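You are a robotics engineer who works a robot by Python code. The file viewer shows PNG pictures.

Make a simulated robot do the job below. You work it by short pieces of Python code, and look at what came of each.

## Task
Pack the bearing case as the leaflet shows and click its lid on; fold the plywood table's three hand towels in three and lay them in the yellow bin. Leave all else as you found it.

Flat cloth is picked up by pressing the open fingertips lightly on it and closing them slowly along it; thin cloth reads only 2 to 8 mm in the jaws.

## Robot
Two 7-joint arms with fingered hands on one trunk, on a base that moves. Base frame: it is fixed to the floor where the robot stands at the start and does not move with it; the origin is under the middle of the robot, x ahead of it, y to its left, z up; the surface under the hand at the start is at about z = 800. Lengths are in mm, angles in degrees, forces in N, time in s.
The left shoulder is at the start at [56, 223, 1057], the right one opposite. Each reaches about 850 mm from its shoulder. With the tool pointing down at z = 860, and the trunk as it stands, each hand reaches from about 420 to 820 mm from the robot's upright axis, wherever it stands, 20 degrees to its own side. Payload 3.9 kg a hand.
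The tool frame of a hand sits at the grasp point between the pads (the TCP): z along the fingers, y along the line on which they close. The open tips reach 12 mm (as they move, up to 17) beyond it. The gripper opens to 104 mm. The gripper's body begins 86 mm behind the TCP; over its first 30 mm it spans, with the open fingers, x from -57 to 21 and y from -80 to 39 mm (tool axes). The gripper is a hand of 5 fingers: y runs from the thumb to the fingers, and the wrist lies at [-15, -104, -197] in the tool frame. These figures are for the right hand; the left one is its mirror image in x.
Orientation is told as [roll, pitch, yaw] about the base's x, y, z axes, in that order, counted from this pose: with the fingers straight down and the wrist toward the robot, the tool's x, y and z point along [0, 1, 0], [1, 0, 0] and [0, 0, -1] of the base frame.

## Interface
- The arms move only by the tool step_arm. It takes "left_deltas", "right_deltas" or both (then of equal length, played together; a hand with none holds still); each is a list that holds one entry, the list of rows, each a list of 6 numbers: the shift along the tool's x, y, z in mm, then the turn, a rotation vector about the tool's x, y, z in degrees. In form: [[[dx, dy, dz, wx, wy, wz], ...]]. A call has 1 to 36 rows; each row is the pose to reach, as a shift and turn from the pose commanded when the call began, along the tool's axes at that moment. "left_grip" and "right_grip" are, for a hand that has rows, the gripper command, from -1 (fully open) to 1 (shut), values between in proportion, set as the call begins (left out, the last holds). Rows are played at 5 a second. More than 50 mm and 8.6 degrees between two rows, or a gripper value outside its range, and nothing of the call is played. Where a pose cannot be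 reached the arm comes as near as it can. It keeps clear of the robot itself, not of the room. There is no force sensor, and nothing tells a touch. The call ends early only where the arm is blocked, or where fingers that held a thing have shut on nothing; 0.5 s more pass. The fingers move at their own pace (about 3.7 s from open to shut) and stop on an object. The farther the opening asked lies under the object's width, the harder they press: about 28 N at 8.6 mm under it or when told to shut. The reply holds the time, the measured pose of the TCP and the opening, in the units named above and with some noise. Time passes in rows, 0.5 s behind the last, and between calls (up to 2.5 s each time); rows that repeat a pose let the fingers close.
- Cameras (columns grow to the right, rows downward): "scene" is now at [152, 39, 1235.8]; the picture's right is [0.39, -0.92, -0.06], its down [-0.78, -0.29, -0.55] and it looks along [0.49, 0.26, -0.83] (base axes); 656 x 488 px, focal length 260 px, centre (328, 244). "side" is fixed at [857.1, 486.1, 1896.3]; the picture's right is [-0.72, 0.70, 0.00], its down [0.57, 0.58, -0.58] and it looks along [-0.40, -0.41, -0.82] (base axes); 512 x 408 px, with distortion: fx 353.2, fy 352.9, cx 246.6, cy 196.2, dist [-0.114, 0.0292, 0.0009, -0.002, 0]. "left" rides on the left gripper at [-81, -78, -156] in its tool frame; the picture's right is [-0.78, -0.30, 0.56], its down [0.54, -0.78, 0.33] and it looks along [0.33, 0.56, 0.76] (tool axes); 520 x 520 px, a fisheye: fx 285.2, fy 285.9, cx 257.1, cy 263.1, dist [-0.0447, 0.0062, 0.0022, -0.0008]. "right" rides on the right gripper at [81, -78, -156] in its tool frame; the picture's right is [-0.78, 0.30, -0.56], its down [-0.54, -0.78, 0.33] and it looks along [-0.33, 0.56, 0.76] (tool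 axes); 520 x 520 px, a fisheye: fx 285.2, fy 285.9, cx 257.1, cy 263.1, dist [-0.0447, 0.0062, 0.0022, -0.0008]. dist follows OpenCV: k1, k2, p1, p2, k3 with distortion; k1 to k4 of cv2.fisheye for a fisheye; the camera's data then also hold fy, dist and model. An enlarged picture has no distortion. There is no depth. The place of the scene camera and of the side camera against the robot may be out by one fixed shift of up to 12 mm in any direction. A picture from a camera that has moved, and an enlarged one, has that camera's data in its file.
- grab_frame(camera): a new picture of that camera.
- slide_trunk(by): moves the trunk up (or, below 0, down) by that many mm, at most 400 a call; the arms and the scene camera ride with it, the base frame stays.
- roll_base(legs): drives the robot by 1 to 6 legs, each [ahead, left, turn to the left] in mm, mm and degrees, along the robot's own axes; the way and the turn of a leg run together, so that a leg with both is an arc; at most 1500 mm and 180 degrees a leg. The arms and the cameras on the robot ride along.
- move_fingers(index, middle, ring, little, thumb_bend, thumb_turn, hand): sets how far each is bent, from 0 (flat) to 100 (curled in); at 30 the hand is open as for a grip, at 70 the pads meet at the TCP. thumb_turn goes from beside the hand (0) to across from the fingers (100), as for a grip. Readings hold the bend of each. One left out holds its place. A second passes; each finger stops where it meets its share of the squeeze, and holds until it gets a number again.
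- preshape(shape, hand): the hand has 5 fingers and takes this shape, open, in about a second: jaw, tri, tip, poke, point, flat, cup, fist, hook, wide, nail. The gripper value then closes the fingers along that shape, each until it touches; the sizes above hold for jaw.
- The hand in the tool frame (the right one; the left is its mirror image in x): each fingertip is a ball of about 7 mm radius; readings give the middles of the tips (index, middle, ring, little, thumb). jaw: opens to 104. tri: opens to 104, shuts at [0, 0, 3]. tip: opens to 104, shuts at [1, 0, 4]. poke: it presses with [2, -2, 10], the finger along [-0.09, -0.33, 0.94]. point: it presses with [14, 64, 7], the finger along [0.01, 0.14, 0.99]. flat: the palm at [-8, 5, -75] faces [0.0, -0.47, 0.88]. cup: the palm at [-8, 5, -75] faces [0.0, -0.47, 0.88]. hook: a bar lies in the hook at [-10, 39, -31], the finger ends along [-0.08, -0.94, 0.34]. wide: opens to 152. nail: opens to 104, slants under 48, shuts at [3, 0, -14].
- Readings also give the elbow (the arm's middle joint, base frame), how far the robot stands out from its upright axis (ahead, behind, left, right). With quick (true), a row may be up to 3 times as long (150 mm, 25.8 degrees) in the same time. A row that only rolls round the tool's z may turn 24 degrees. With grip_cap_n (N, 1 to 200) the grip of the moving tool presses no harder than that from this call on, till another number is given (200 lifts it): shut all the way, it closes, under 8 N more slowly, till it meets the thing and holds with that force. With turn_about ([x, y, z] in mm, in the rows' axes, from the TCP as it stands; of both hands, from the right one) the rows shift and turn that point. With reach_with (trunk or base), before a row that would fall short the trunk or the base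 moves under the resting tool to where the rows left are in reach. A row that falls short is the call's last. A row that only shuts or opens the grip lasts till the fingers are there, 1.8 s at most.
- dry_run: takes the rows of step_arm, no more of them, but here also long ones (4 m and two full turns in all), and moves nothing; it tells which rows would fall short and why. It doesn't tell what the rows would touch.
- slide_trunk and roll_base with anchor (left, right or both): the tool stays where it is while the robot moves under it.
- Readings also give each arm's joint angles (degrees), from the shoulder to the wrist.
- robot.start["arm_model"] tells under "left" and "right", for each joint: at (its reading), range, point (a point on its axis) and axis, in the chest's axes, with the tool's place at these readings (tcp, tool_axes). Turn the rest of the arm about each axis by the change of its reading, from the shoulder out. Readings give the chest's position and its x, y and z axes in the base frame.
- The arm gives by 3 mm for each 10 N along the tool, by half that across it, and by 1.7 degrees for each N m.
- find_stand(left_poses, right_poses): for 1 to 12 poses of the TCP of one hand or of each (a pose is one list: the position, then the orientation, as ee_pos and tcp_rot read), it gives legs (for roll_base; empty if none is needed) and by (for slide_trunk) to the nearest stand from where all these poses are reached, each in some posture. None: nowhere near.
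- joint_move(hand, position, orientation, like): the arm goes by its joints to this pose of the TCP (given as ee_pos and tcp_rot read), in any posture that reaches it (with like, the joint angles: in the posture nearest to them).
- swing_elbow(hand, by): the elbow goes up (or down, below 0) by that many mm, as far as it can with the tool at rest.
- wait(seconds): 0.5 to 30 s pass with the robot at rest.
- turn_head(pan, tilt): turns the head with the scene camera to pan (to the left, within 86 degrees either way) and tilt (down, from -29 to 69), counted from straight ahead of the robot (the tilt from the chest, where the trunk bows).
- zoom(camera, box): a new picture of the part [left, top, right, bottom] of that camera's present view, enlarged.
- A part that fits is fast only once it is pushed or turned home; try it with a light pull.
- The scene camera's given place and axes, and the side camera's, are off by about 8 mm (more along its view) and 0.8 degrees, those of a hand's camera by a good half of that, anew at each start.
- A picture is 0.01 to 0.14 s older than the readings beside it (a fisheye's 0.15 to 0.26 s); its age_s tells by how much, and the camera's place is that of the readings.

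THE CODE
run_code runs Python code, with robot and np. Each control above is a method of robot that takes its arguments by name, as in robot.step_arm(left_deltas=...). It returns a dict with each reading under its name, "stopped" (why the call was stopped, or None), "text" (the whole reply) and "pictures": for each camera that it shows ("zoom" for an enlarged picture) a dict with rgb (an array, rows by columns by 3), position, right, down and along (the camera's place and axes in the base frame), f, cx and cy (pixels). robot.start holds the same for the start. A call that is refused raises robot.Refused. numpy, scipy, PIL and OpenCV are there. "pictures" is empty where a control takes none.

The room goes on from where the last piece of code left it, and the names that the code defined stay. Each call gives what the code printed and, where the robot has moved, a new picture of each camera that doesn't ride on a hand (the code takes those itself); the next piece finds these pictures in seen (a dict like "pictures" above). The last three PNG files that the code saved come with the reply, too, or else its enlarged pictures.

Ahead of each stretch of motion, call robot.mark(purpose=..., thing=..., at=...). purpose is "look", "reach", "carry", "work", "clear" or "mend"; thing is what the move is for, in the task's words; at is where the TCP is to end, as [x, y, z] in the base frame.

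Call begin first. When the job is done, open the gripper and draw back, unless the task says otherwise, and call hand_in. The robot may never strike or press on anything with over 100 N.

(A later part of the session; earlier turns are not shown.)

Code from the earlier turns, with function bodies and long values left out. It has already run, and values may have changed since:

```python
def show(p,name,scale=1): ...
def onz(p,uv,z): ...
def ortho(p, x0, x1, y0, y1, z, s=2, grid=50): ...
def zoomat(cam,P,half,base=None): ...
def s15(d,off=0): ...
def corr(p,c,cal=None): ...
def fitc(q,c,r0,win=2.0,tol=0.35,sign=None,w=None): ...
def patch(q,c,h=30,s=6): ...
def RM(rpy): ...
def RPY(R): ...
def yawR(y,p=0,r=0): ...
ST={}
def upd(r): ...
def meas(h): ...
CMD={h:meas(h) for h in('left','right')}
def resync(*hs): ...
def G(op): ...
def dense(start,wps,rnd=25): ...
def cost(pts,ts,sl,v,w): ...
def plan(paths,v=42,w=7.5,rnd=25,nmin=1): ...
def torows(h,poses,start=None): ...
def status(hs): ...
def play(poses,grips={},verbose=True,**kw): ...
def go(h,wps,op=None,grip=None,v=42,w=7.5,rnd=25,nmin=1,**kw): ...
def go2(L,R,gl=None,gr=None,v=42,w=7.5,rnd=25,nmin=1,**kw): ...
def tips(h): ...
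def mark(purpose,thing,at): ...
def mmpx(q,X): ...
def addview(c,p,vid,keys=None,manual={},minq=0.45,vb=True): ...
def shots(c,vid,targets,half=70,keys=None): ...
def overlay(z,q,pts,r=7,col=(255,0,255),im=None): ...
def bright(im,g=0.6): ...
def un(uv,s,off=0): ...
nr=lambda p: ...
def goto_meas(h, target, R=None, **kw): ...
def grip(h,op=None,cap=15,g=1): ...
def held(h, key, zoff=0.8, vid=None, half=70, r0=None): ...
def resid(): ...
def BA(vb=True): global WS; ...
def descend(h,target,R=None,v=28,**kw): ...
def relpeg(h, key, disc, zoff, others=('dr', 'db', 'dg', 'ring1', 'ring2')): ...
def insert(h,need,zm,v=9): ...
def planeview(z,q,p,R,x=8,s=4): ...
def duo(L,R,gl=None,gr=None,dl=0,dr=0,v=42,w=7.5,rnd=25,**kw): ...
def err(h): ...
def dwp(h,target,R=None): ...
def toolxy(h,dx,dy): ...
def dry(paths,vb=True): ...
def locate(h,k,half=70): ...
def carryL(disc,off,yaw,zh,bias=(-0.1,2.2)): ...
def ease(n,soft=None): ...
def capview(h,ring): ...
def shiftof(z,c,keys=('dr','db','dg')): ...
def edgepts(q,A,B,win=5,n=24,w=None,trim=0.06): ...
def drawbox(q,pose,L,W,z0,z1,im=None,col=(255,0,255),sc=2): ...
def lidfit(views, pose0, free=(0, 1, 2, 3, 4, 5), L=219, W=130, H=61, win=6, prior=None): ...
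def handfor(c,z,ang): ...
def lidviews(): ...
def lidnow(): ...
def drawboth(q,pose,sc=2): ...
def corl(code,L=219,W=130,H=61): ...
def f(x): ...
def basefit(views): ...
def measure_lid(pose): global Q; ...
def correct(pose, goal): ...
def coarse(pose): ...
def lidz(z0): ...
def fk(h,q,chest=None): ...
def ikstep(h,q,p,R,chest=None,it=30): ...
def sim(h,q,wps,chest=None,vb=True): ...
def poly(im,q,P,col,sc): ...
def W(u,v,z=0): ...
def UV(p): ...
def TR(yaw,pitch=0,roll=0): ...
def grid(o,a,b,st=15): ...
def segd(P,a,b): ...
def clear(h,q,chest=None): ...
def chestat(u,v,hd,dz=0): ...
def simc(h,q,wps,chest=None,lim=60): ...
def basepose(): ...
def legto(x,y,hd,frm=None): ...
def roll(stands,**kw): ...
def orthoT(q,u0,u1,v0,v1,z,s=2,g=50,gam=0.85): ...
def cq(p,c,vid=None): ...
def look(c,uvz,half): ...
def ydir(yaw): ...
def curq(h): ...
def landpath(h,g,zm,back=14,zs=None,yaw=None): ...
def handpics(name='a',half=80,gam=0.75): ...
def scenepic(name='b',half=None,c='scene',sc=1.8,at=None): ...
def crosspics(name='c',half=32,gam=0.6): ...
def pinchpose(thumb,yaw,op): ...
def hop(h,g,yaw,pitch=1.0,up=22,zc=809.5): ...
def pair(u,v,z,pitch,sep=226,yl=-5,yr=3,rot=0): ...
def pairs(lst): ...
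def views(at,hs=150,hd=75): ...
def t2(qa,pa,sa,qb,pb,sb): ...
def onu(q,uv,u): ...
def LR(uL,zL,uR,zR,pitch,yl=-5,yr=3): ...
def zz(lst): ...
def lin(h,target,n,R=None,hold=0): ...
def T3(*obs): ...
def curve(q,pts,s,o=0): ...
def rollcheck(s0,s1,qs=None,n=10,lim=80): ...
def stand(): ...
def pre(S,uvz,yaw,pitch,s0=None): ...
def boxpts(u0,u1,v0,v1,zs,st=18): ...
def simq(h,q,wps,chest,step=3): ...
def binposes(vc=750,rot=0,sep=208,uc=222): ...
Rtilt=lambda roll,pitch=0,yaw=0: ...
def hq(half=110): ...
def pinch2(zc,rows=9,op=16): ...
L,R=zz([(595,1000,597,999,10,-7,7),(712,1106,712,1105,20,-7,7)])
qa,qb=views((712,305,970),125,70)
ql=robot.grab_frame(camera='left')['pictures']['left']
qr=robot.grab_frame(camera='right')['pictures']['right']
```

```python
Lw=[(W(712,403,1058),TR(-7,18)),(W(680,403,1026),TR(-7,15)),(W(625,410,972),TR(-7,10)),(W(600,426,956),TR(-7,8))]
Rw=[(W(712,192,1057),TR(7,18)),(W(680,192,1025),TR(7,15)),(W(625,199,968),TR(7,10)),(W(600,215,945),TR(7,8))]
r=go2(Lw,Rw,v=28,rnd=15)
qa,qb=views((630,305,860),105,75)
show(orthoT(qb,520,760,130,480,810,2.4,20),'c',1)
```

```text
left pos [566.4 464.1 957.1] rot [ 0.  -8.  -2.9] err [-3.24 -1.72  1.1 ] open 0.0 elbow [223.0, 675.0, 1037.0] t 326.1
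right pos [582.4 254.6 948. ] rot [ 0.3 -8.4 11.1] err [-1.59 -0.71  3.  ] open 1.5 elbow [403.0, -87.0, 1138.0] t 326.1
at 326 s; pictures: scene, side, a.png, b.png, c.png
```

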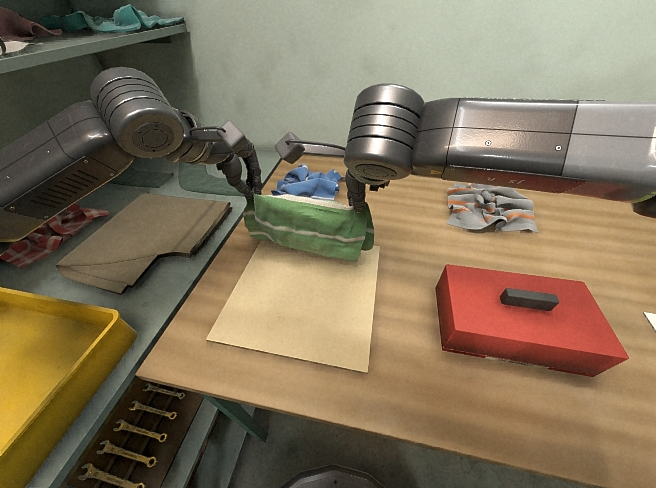

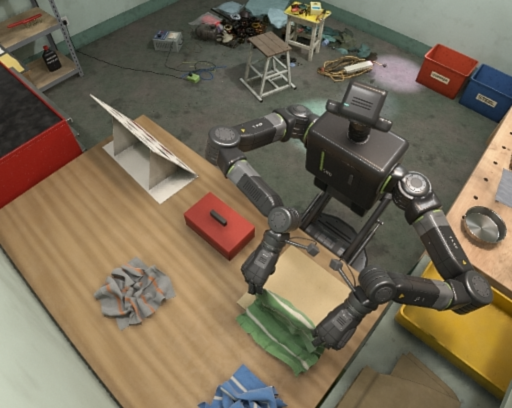

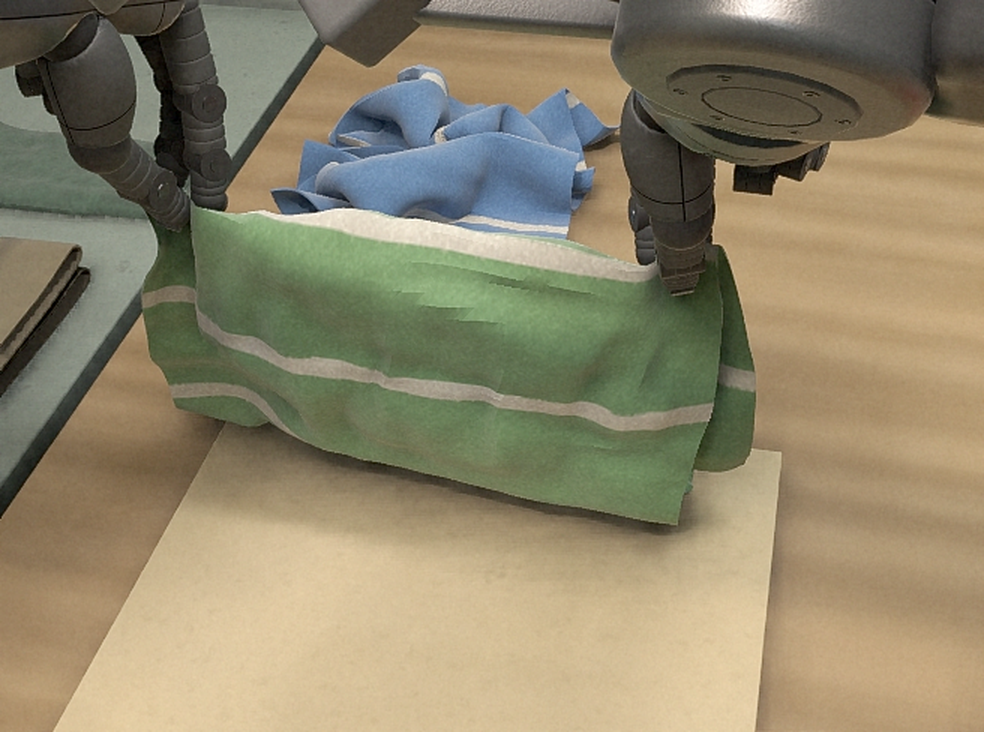

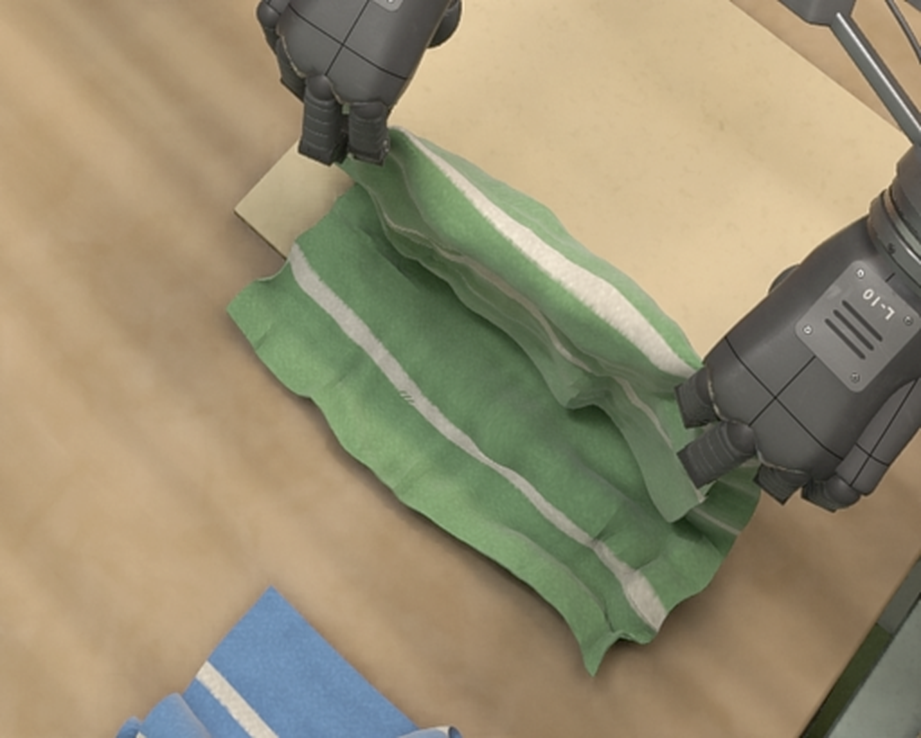

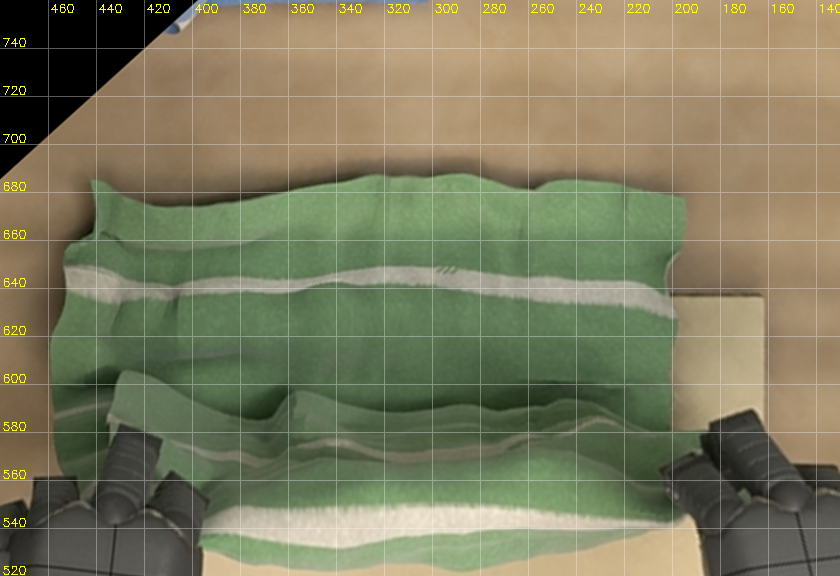

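```python
Lw=[(W(560,420,935),TR(-9,4)),(W(452,411,862),TR(-16,-9)),(W(427,410,838),TR(-18,-12))]
Rw=[(W(560,209,922),TR(7,4)),(W(450,200,855),TR(5,-9)),(W(427,199,836),TR(4,-12))]
simc('left',curq('left'),Lw,lim=60)
r=go2(Lw,Rw,v=26,rnd=15)
qa,qb=views((560,305,830),110,75)
show(orthoT(qb,400,720,130,480,811,2.4,20),'c',1)
```

```text
l [560. 420. 935.] err 0/0 0 elb [ 253.  669. 1034.] q [ 88  64 -63 116  65 -77  42] {}
l [452. 411. 862.] err 0/0 0 elb [ 212.  688. 1027.] q [ 82  71 -67 130  71 -78  43] {}
l [427. 410. 838.] err 0/0 0 elb [ 202.  692. 1024.] q [ 79  73 -68 133  71 -77  42] {}
left pos [395.2 436.3 839. ] rot [  0.1  12.  -14.2] err [-2.92 -1.79  1.  ] open 0.0 elbow [155.0, 703.0, 1020.0] t 328.9
right pos [412.  226.5 838.7] rot [ 0.  11.7  8.2] err [-0.48 -1.08  2.7 ] open 1.5 elbow [410.0, -94.0, 1094.0] t 328.9
at 329 s; pictures: scene, side, a.png, b.png, c.png
```

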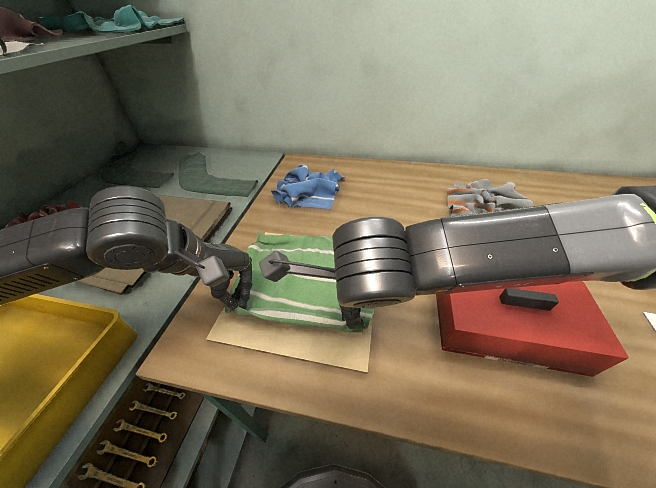

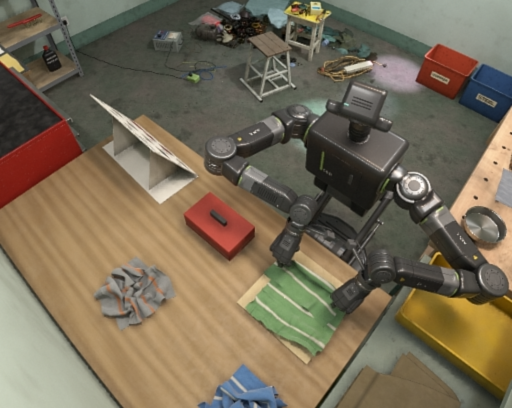

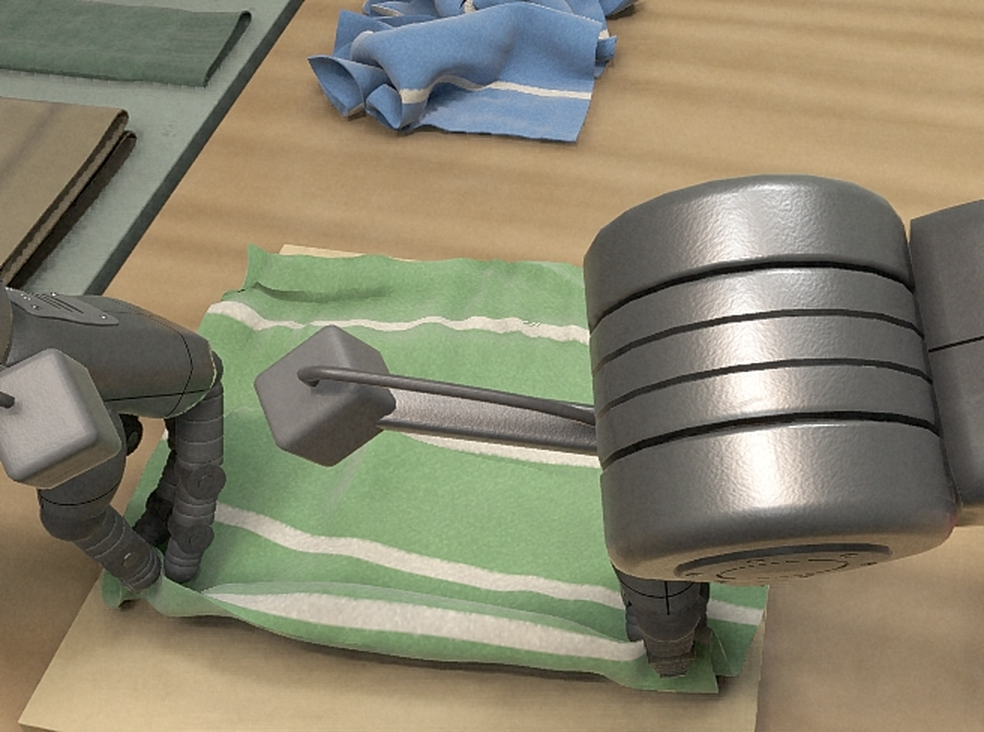

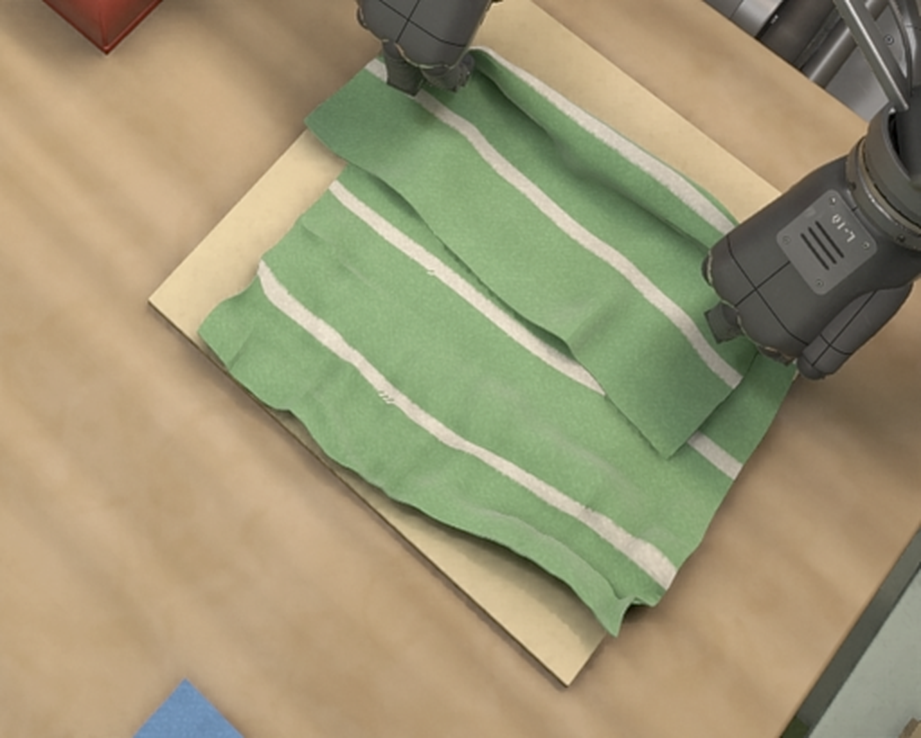

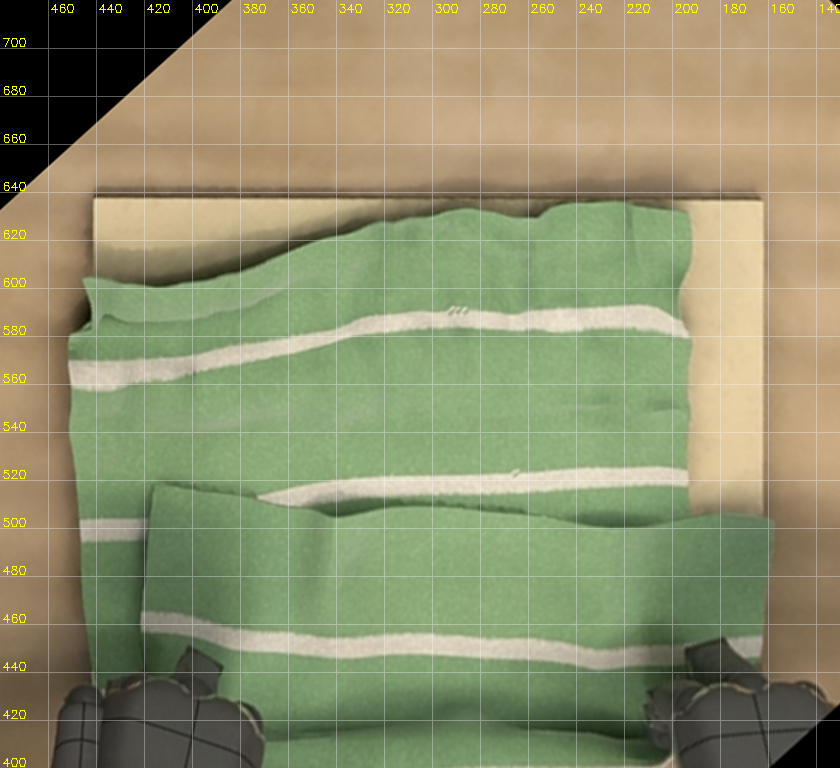

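```python
Lw=[(W(428,410,872),TR(-20,-11)),(W(480,395,872),TR(-38,-3)),(W(521,382,846),TR(-49,1))]
Rw=[(W(428,199,872),TR(4,-11)),(W(475,195,875),TR(6,-3)),(W(505,190,862),TR(8,1))]
r=duo(Lw,Rw,gl=G(30),gr=G(44),dl=3,dr=3,v=34)
qa,qb=views((520,305,820),110,75)
show(np.hstack([orthoT(qa,380,660,130,480,812,2.1,20),orthoT(qb,380,660,130,480,812,2.1,20)]),'b',1)
H=hq(130); show(np.hstack([orthoT(H['left'],440,620,290,470,812,3.5,20),orthoT(H['right'],440,620,130,310,812,3.5,20)]),'c',1)
```

```text
left pos [490.6 414.8 847. ] rot [ -0.1  -1.  -45.1] err [-3.21 -1.75  1.  ] open 31.4 elbow [189.0, 688.0, 1005.0] t 332.3
right pos [490.  222.5 864.5] rot [ 0.  -1.2 12.1] err [-0.91 -1.41  2.5 ] open 42.5 elbow [405.0, -116.0, 1106.0] t 332.3
at 332 s; pictures: scene, side, a.png, b.png, c.png
```

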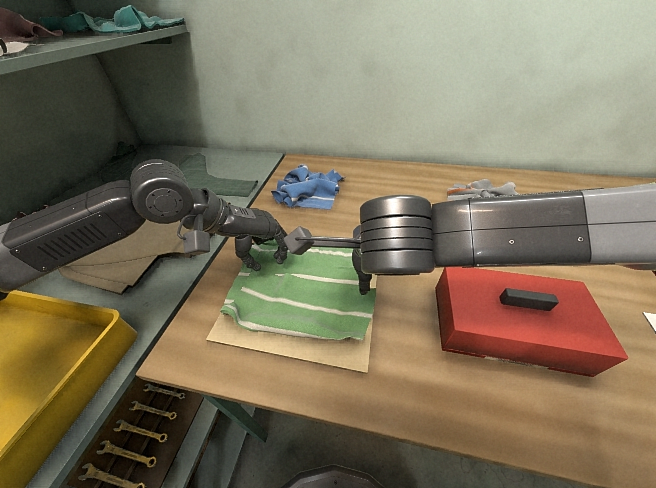

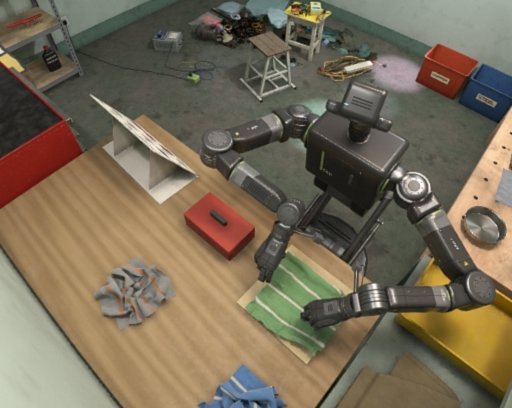

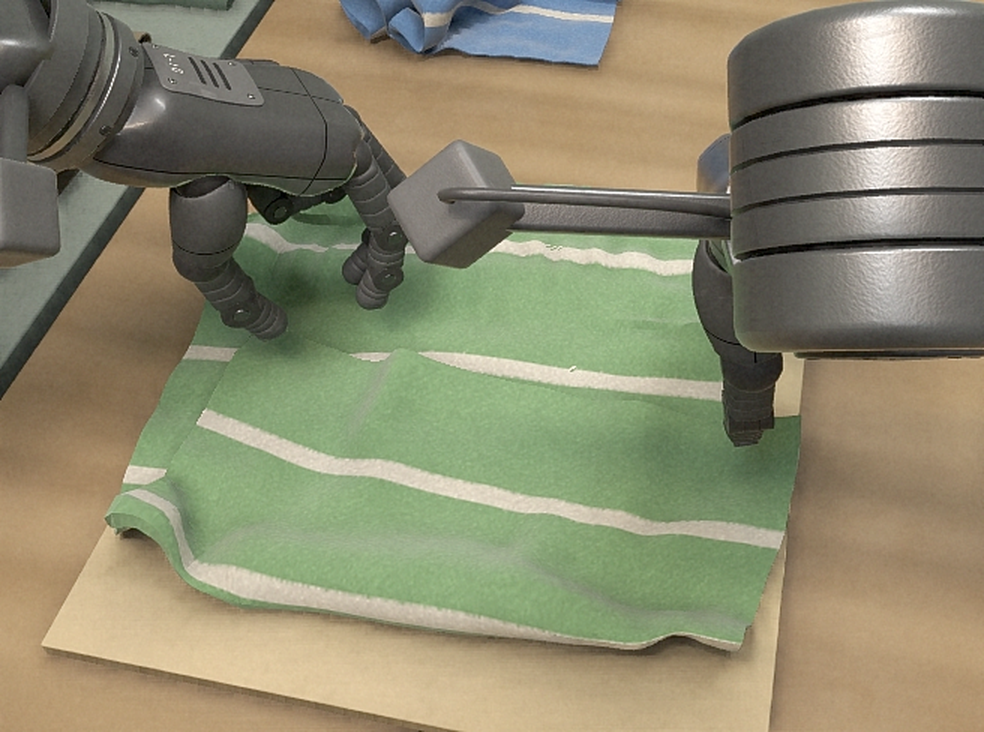

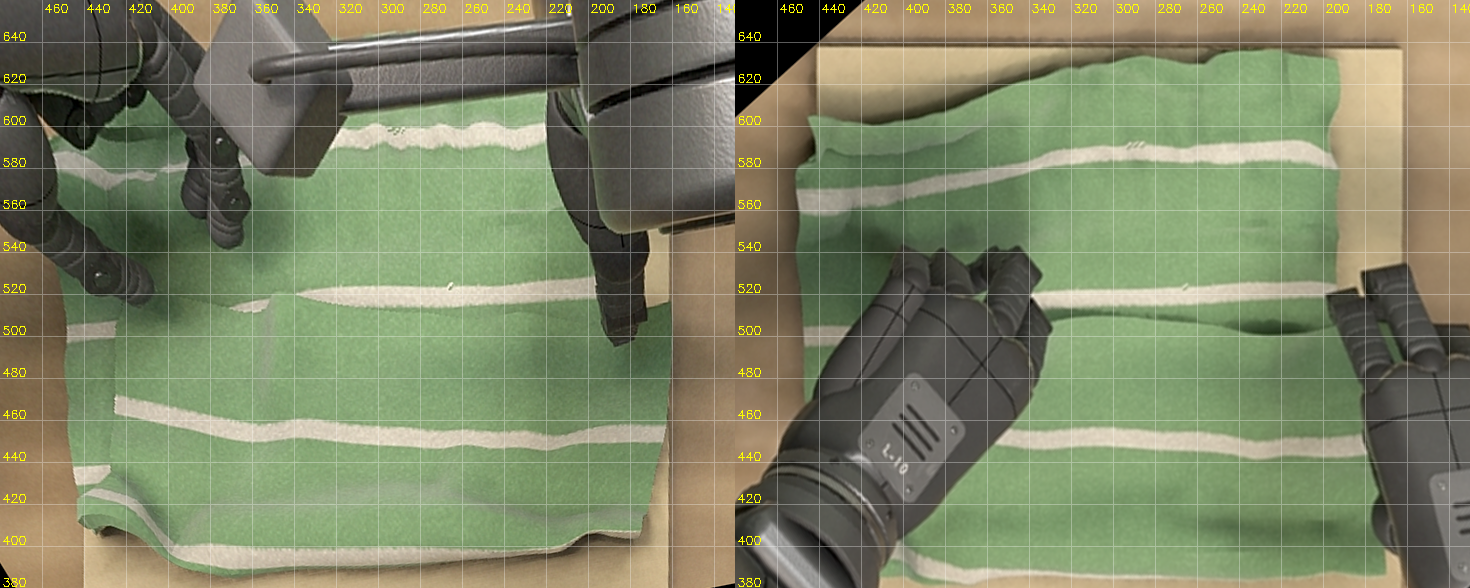

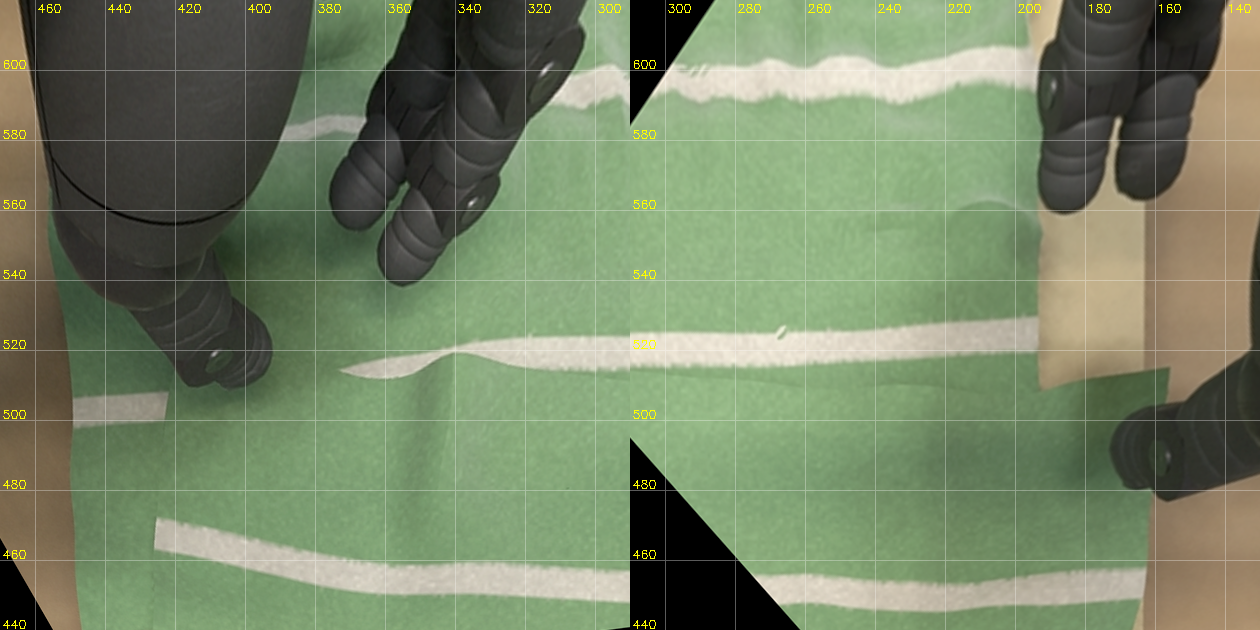

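```python
mark('work','green hand towel',W(509,403,818))
r=go('left',[(W(523,387,830),None),(W(523,387,818),None)],v=14,rnd=4)
print([UV(t).round(1) for t in tips('left')[[0,1,4]]])
r=play({'left':lin('left',W(509,403,818),8,hold=3)},{'left':G(73)},grip_cap_n=200)
print([UV(t).round(1) for t in tips('left')[[0,1,4]]])
qa,qb=views((520,305,820),110,75)
show(np.hstack([orthoT(qa,380,660,130,480,812,2.1,20),orthoT(qb,380,660,130,480,812,2.1,20)]),'b',1)
H=hq(130); show(np.hstack([orthoT(H['left'],440,620,290,470,812,3.5,20),orthoT(H['right'],440,620,130,310,812,3.5,20)]),'c',1)
```

```text
left pos [492.5 419.5 821.7] rot [  0.   -0.9 -45. ] err [-2.97 -2.18  3.7 ] open 28.9 elbow [186.0, 688.0, 998.0] t 334.0
[array([528.2, 362.6, 817.6]), array([541.2, 375. , 818.6]), array([504.7, 402. , 818.7])]
left pos [477.9 434.5 820.9] rot [  0.  -1. -45.] err [-2.51 -2.19  2.9 ] open 31.8 elbow [165.0, 697.0, 1004.0] t 336.6
[array([514.4, 379.7, 817.2]), array([526.7, 390.7, 818.3]), array([491.5, 418.6, 818. ])]
at 337 s; pictures: scene, side, a.png, b.png, c.png
```

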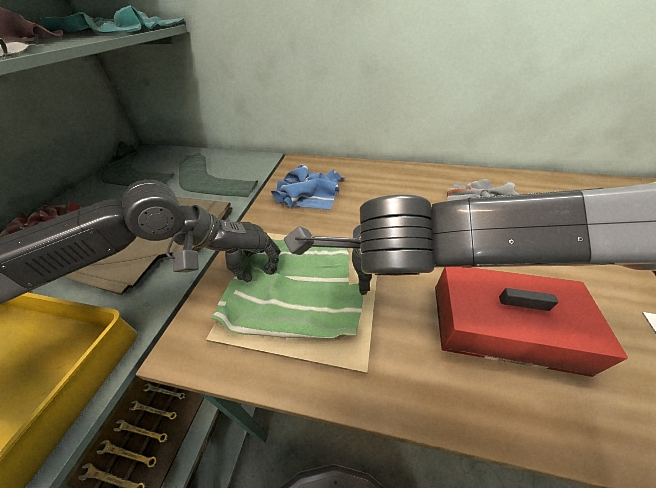

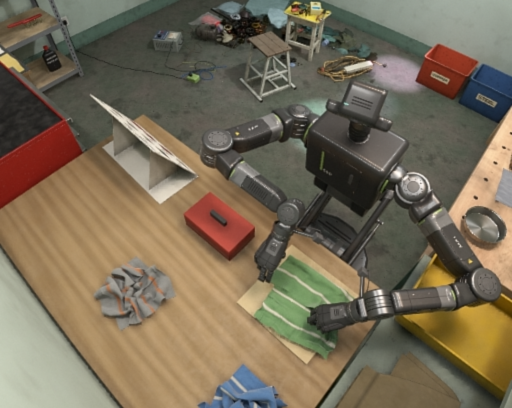

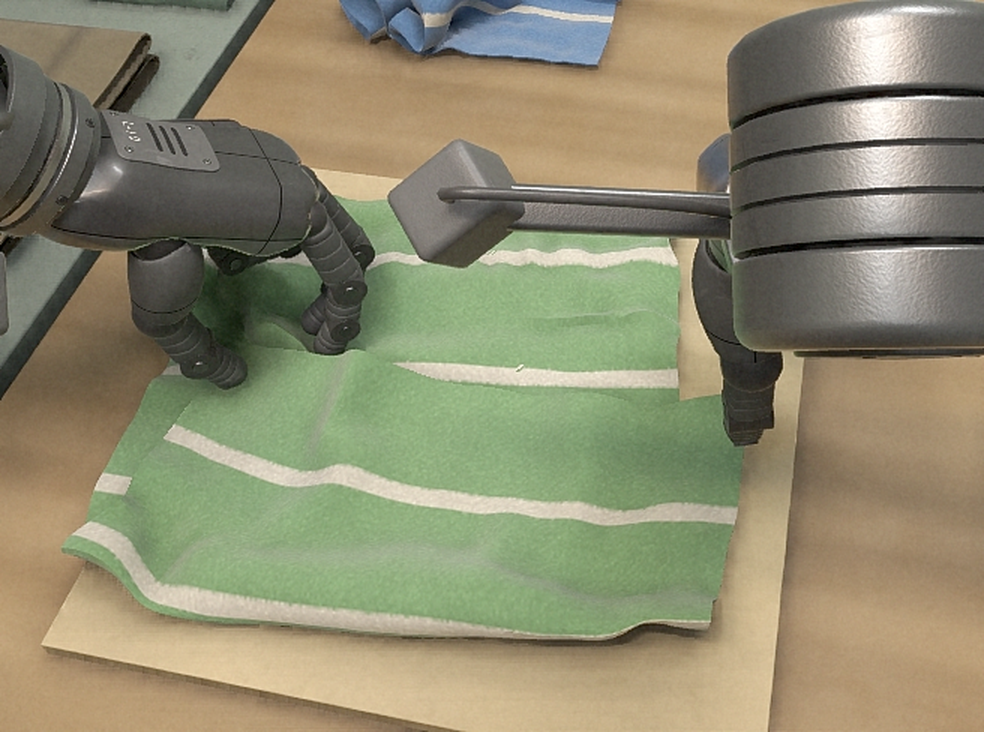

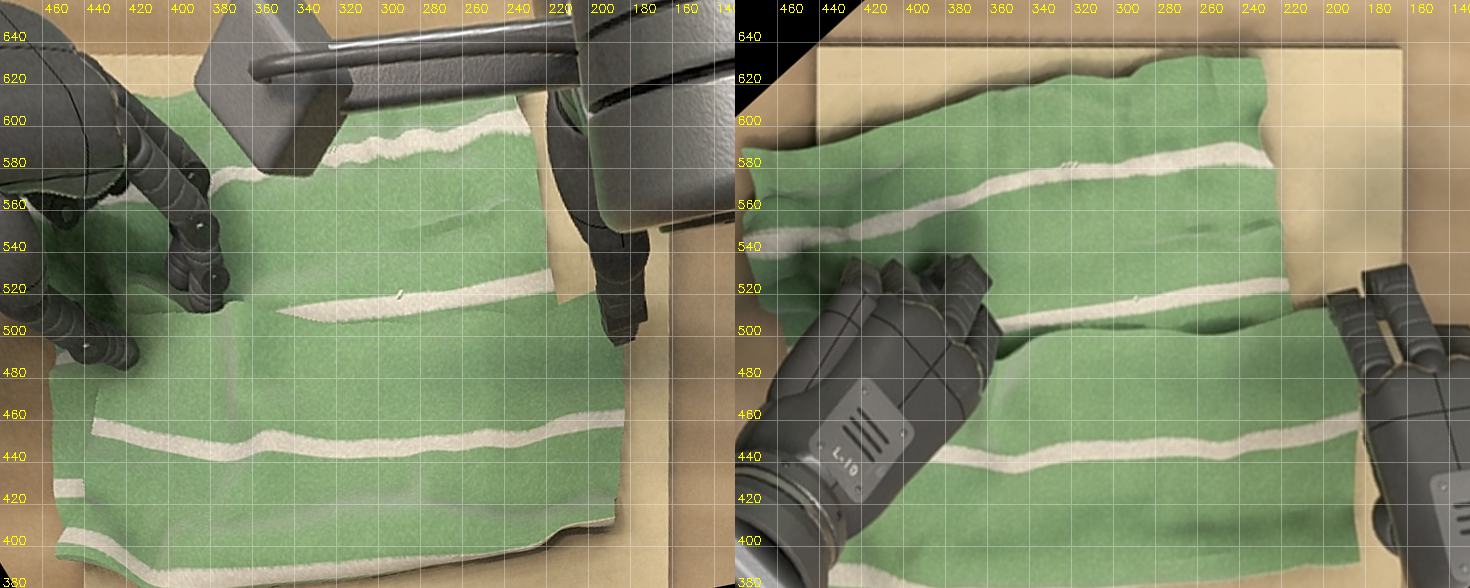

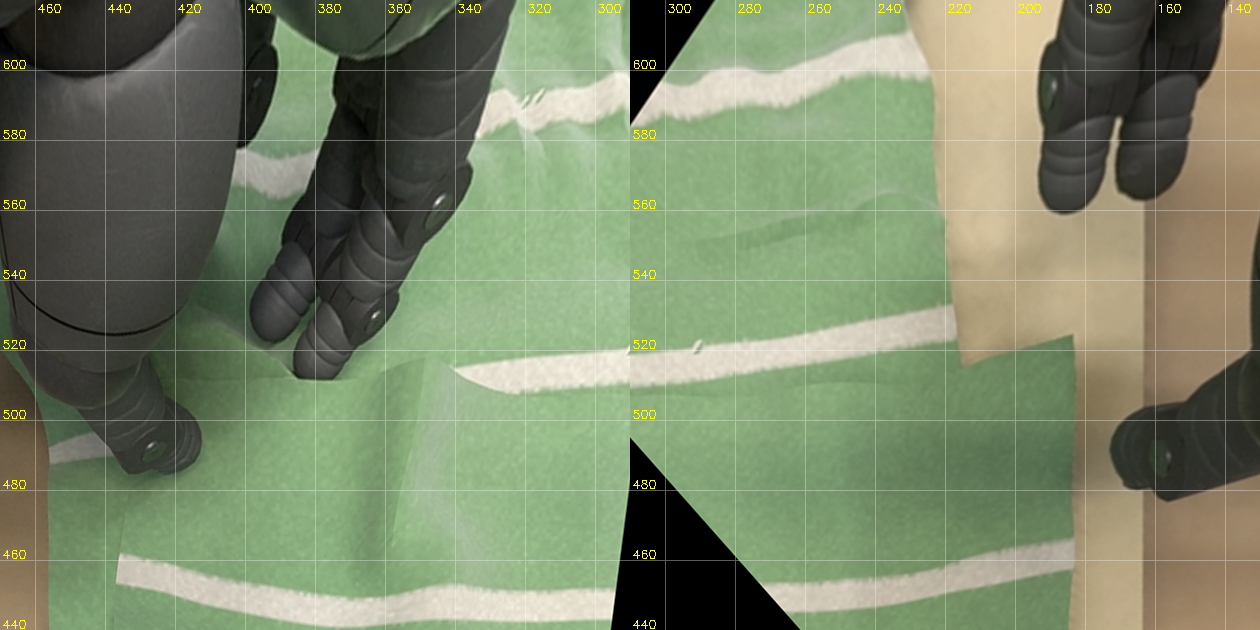

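```python
def tipat(h,tip,uvz,R):   # CMD position that puts a fingertip (tool offset) at uvz
    return W(*uvz)-R@np.array(tip,float)
thL=np.array(ST['left_fingertips'][4]); pth=CMD['left'][0]+CMD['left'][1]@thL
RL=TR(-49,13); pL=pth-RL@thL
RR=TR(40,-13); fR=np.mean(ST['right_fingertips'][:2],0)
Rw=[(tipat('right',fR,(572,318,845),RR),RR),(tipat('right',fR,(572,318,811.5),RR),RR)]
simc('right',curq('right'),Rw,lim=60); print(UV(pth).round(1),UV(pL).round(1))
ok='every row' in dry({'left':[(pL,RL)],'right':Rw},vb=False); print(ok)
if ok:
    r=duo([(pL,RL)],Rw,gl=G(32),v=30,rnd=12)
    print([UV(t).round(1) for t in tips('left')[[0,1,4]]],[UV(t).round(1) for t in tips('right')[[0,1,4]]])
    d=W(-30,28,0)
    r=go('left',[(CMD['left'][0]+d,None)],v=9,rnd=0)
    print([UV(t).round(1) for t in tips('left')[[0,1,4]]])
    qa,qb=views((520,325,820),110,75)
    show(np.hstack([orthoT(qa,360,660,150,500,812,2.1,20),orthoT(qb,360,660,150,500,812,2.1,20)]),'b',1)
    handpics('c',130)
```

```text
r [552. 300. 855.] err 0/0 0 elb [ 410.  -32. 1081.] q [ 104   -2  -94   71  -98   68 -144] {}
r [552. 300. 822.] err 0/0 0 elb [ 411.  -31. 1063.] q [ 101   -2  -96   71 -101   65 -143] {}
[494.2 420.7 815.1] [508.3 403.8 822.7]
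True
left pos [476.9 435.9 826.4] rot [  0.  -13.  -44.9] err [-2.73 -1.57  3.67] open 32.9 elbow [127.0, 709.0, 1011.0] t 338.8
right pos [530.  336.  826.7] rot [-0.2 12.3 43.8] err [-0.5  -0.37  4.74] open 42.5 elbow [411.0, -8.0, 1068.0] t 338.8
[array([514.4, 380.2, 828.1]), array([527.4, 390.9, 827.8]), array([490. , 420. , 819.1])] [array([566.4, 323.3, 817.2]), array([577. , 311.3, 816.4]), array([527.7, 279. , 830.1])]
left pos [444.8 461.3 823.8] rot [ -0.1 -13.  -45. ] err [-2.99 -2.07  1.07] open 33.3 elbow [87.0, 717.0, 1034.0] t 341.5
[array([484.1, 407.7, 825.6]), array([497.1, 418.4, 825.2]), array([459.7, 447.5, 816.5])]
at 342 s; pictures: scene, side, a.png, b.png, c.png
```

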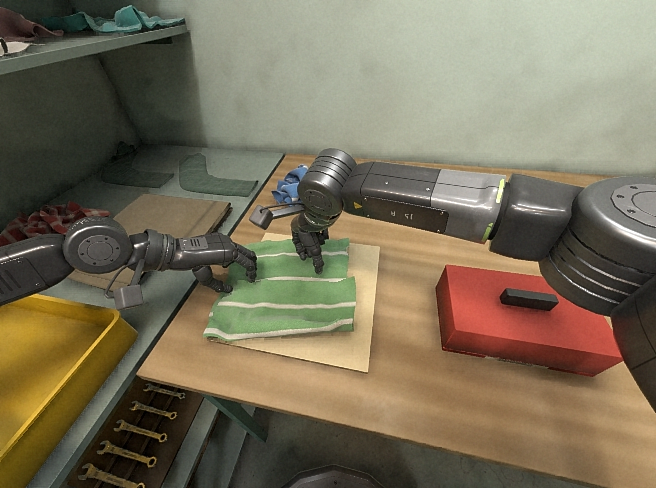

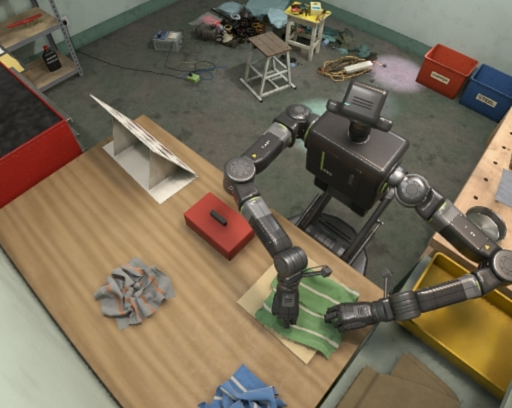

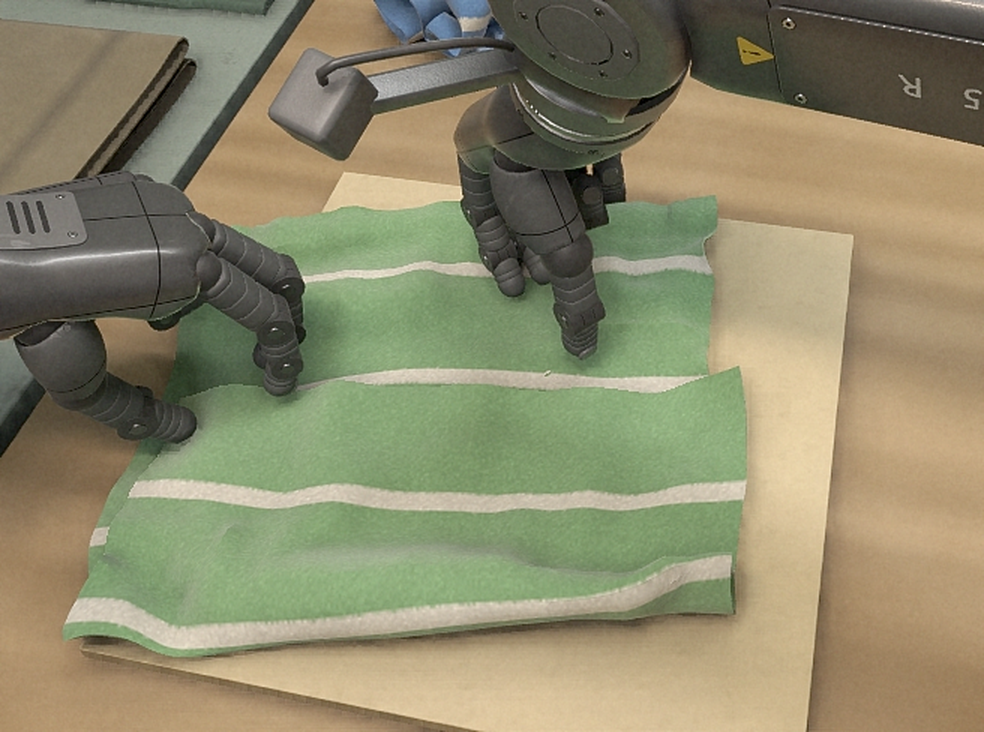

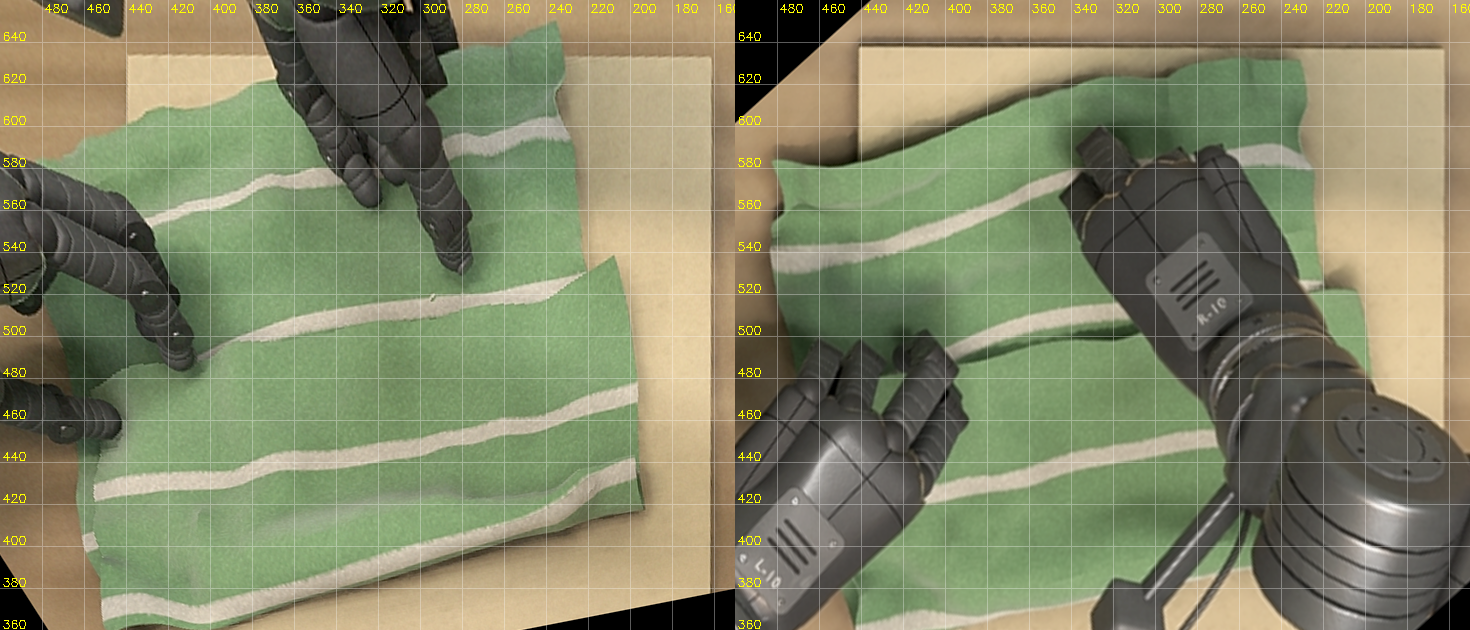

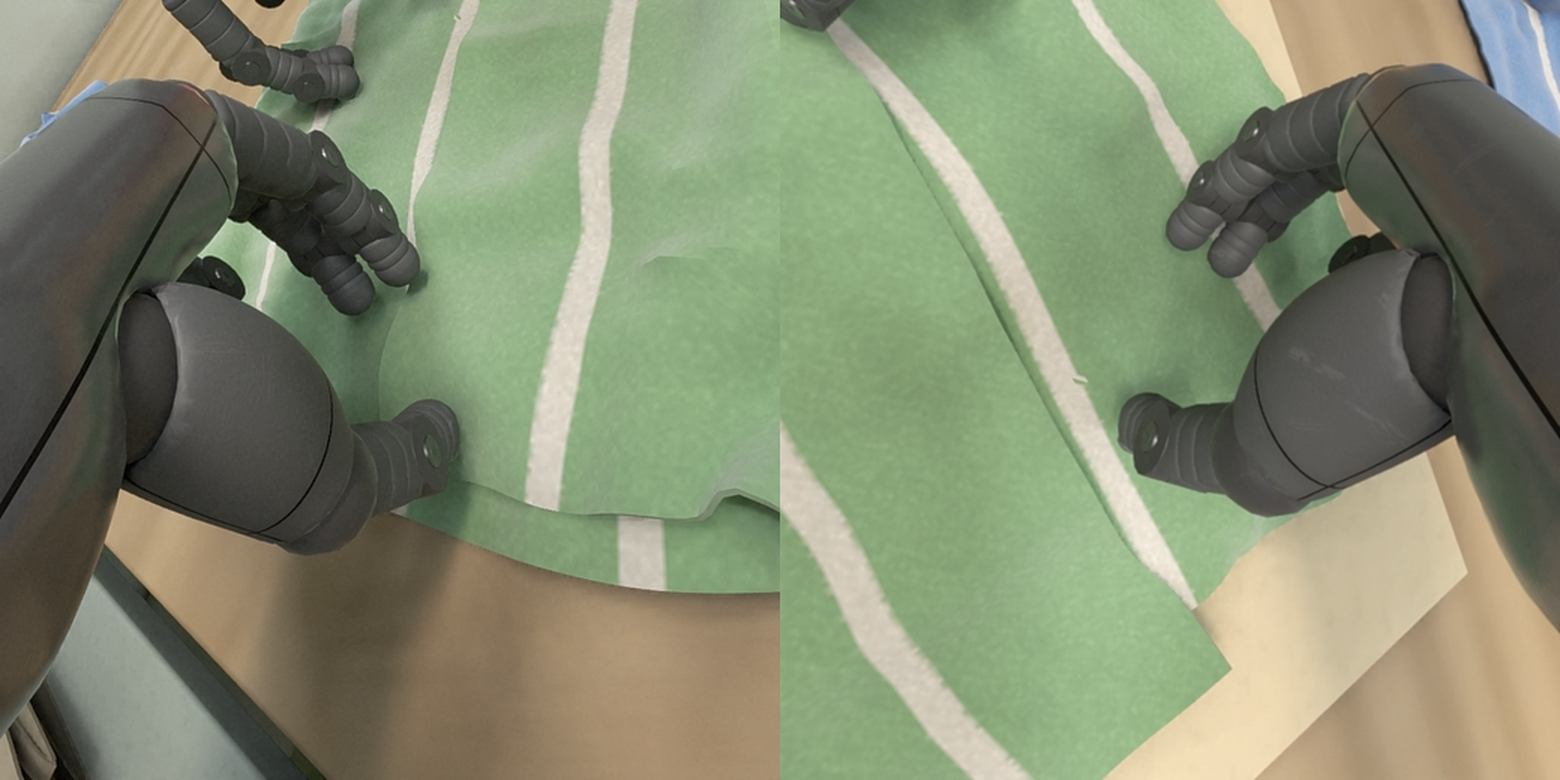

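```python
pl0,Rl0=CMD['left']; pr0,Rr0=CMD['right']
Lr=[(pl0+[0,0,z],Rl0) for z in(-5,-6,-6,-6,-6,6,20,28,28)]
Rr=[(pr0+W(du,dv,0),Rr0) for du,dv in((0,0),(1,-2),(5,-8),(9,-14),(11,-18),(13,-21),(18,-30),(24,-40),(26,-43))]
r=play({'left':Lr,'right':Rr})
qa,qb=views((520,305,820),110,75)
show(np.hstack([orthoT(qa,360,680,130,480,812,2.1,20),orthoT(qb,360,680,130,480,812,2.1,20)]),'b',1)
```

```text
left pos [445.  460.9 851.4] rot [ -0.1 -13.  -44.9] err [-2.79 -2.47  0.67] open 33.7 elbow [85.0, 717.0, 1039.0] t 343.8
right pos [558.8 295.2 826.5] rot [-0.2 12.4 43.8] err [-0.56 -0.04  4.54] open 44.0 elbow [414.0, -40.0, 1066.0] t 343.8
at 344 s; pictures: scene, side, a.png, b.png
```

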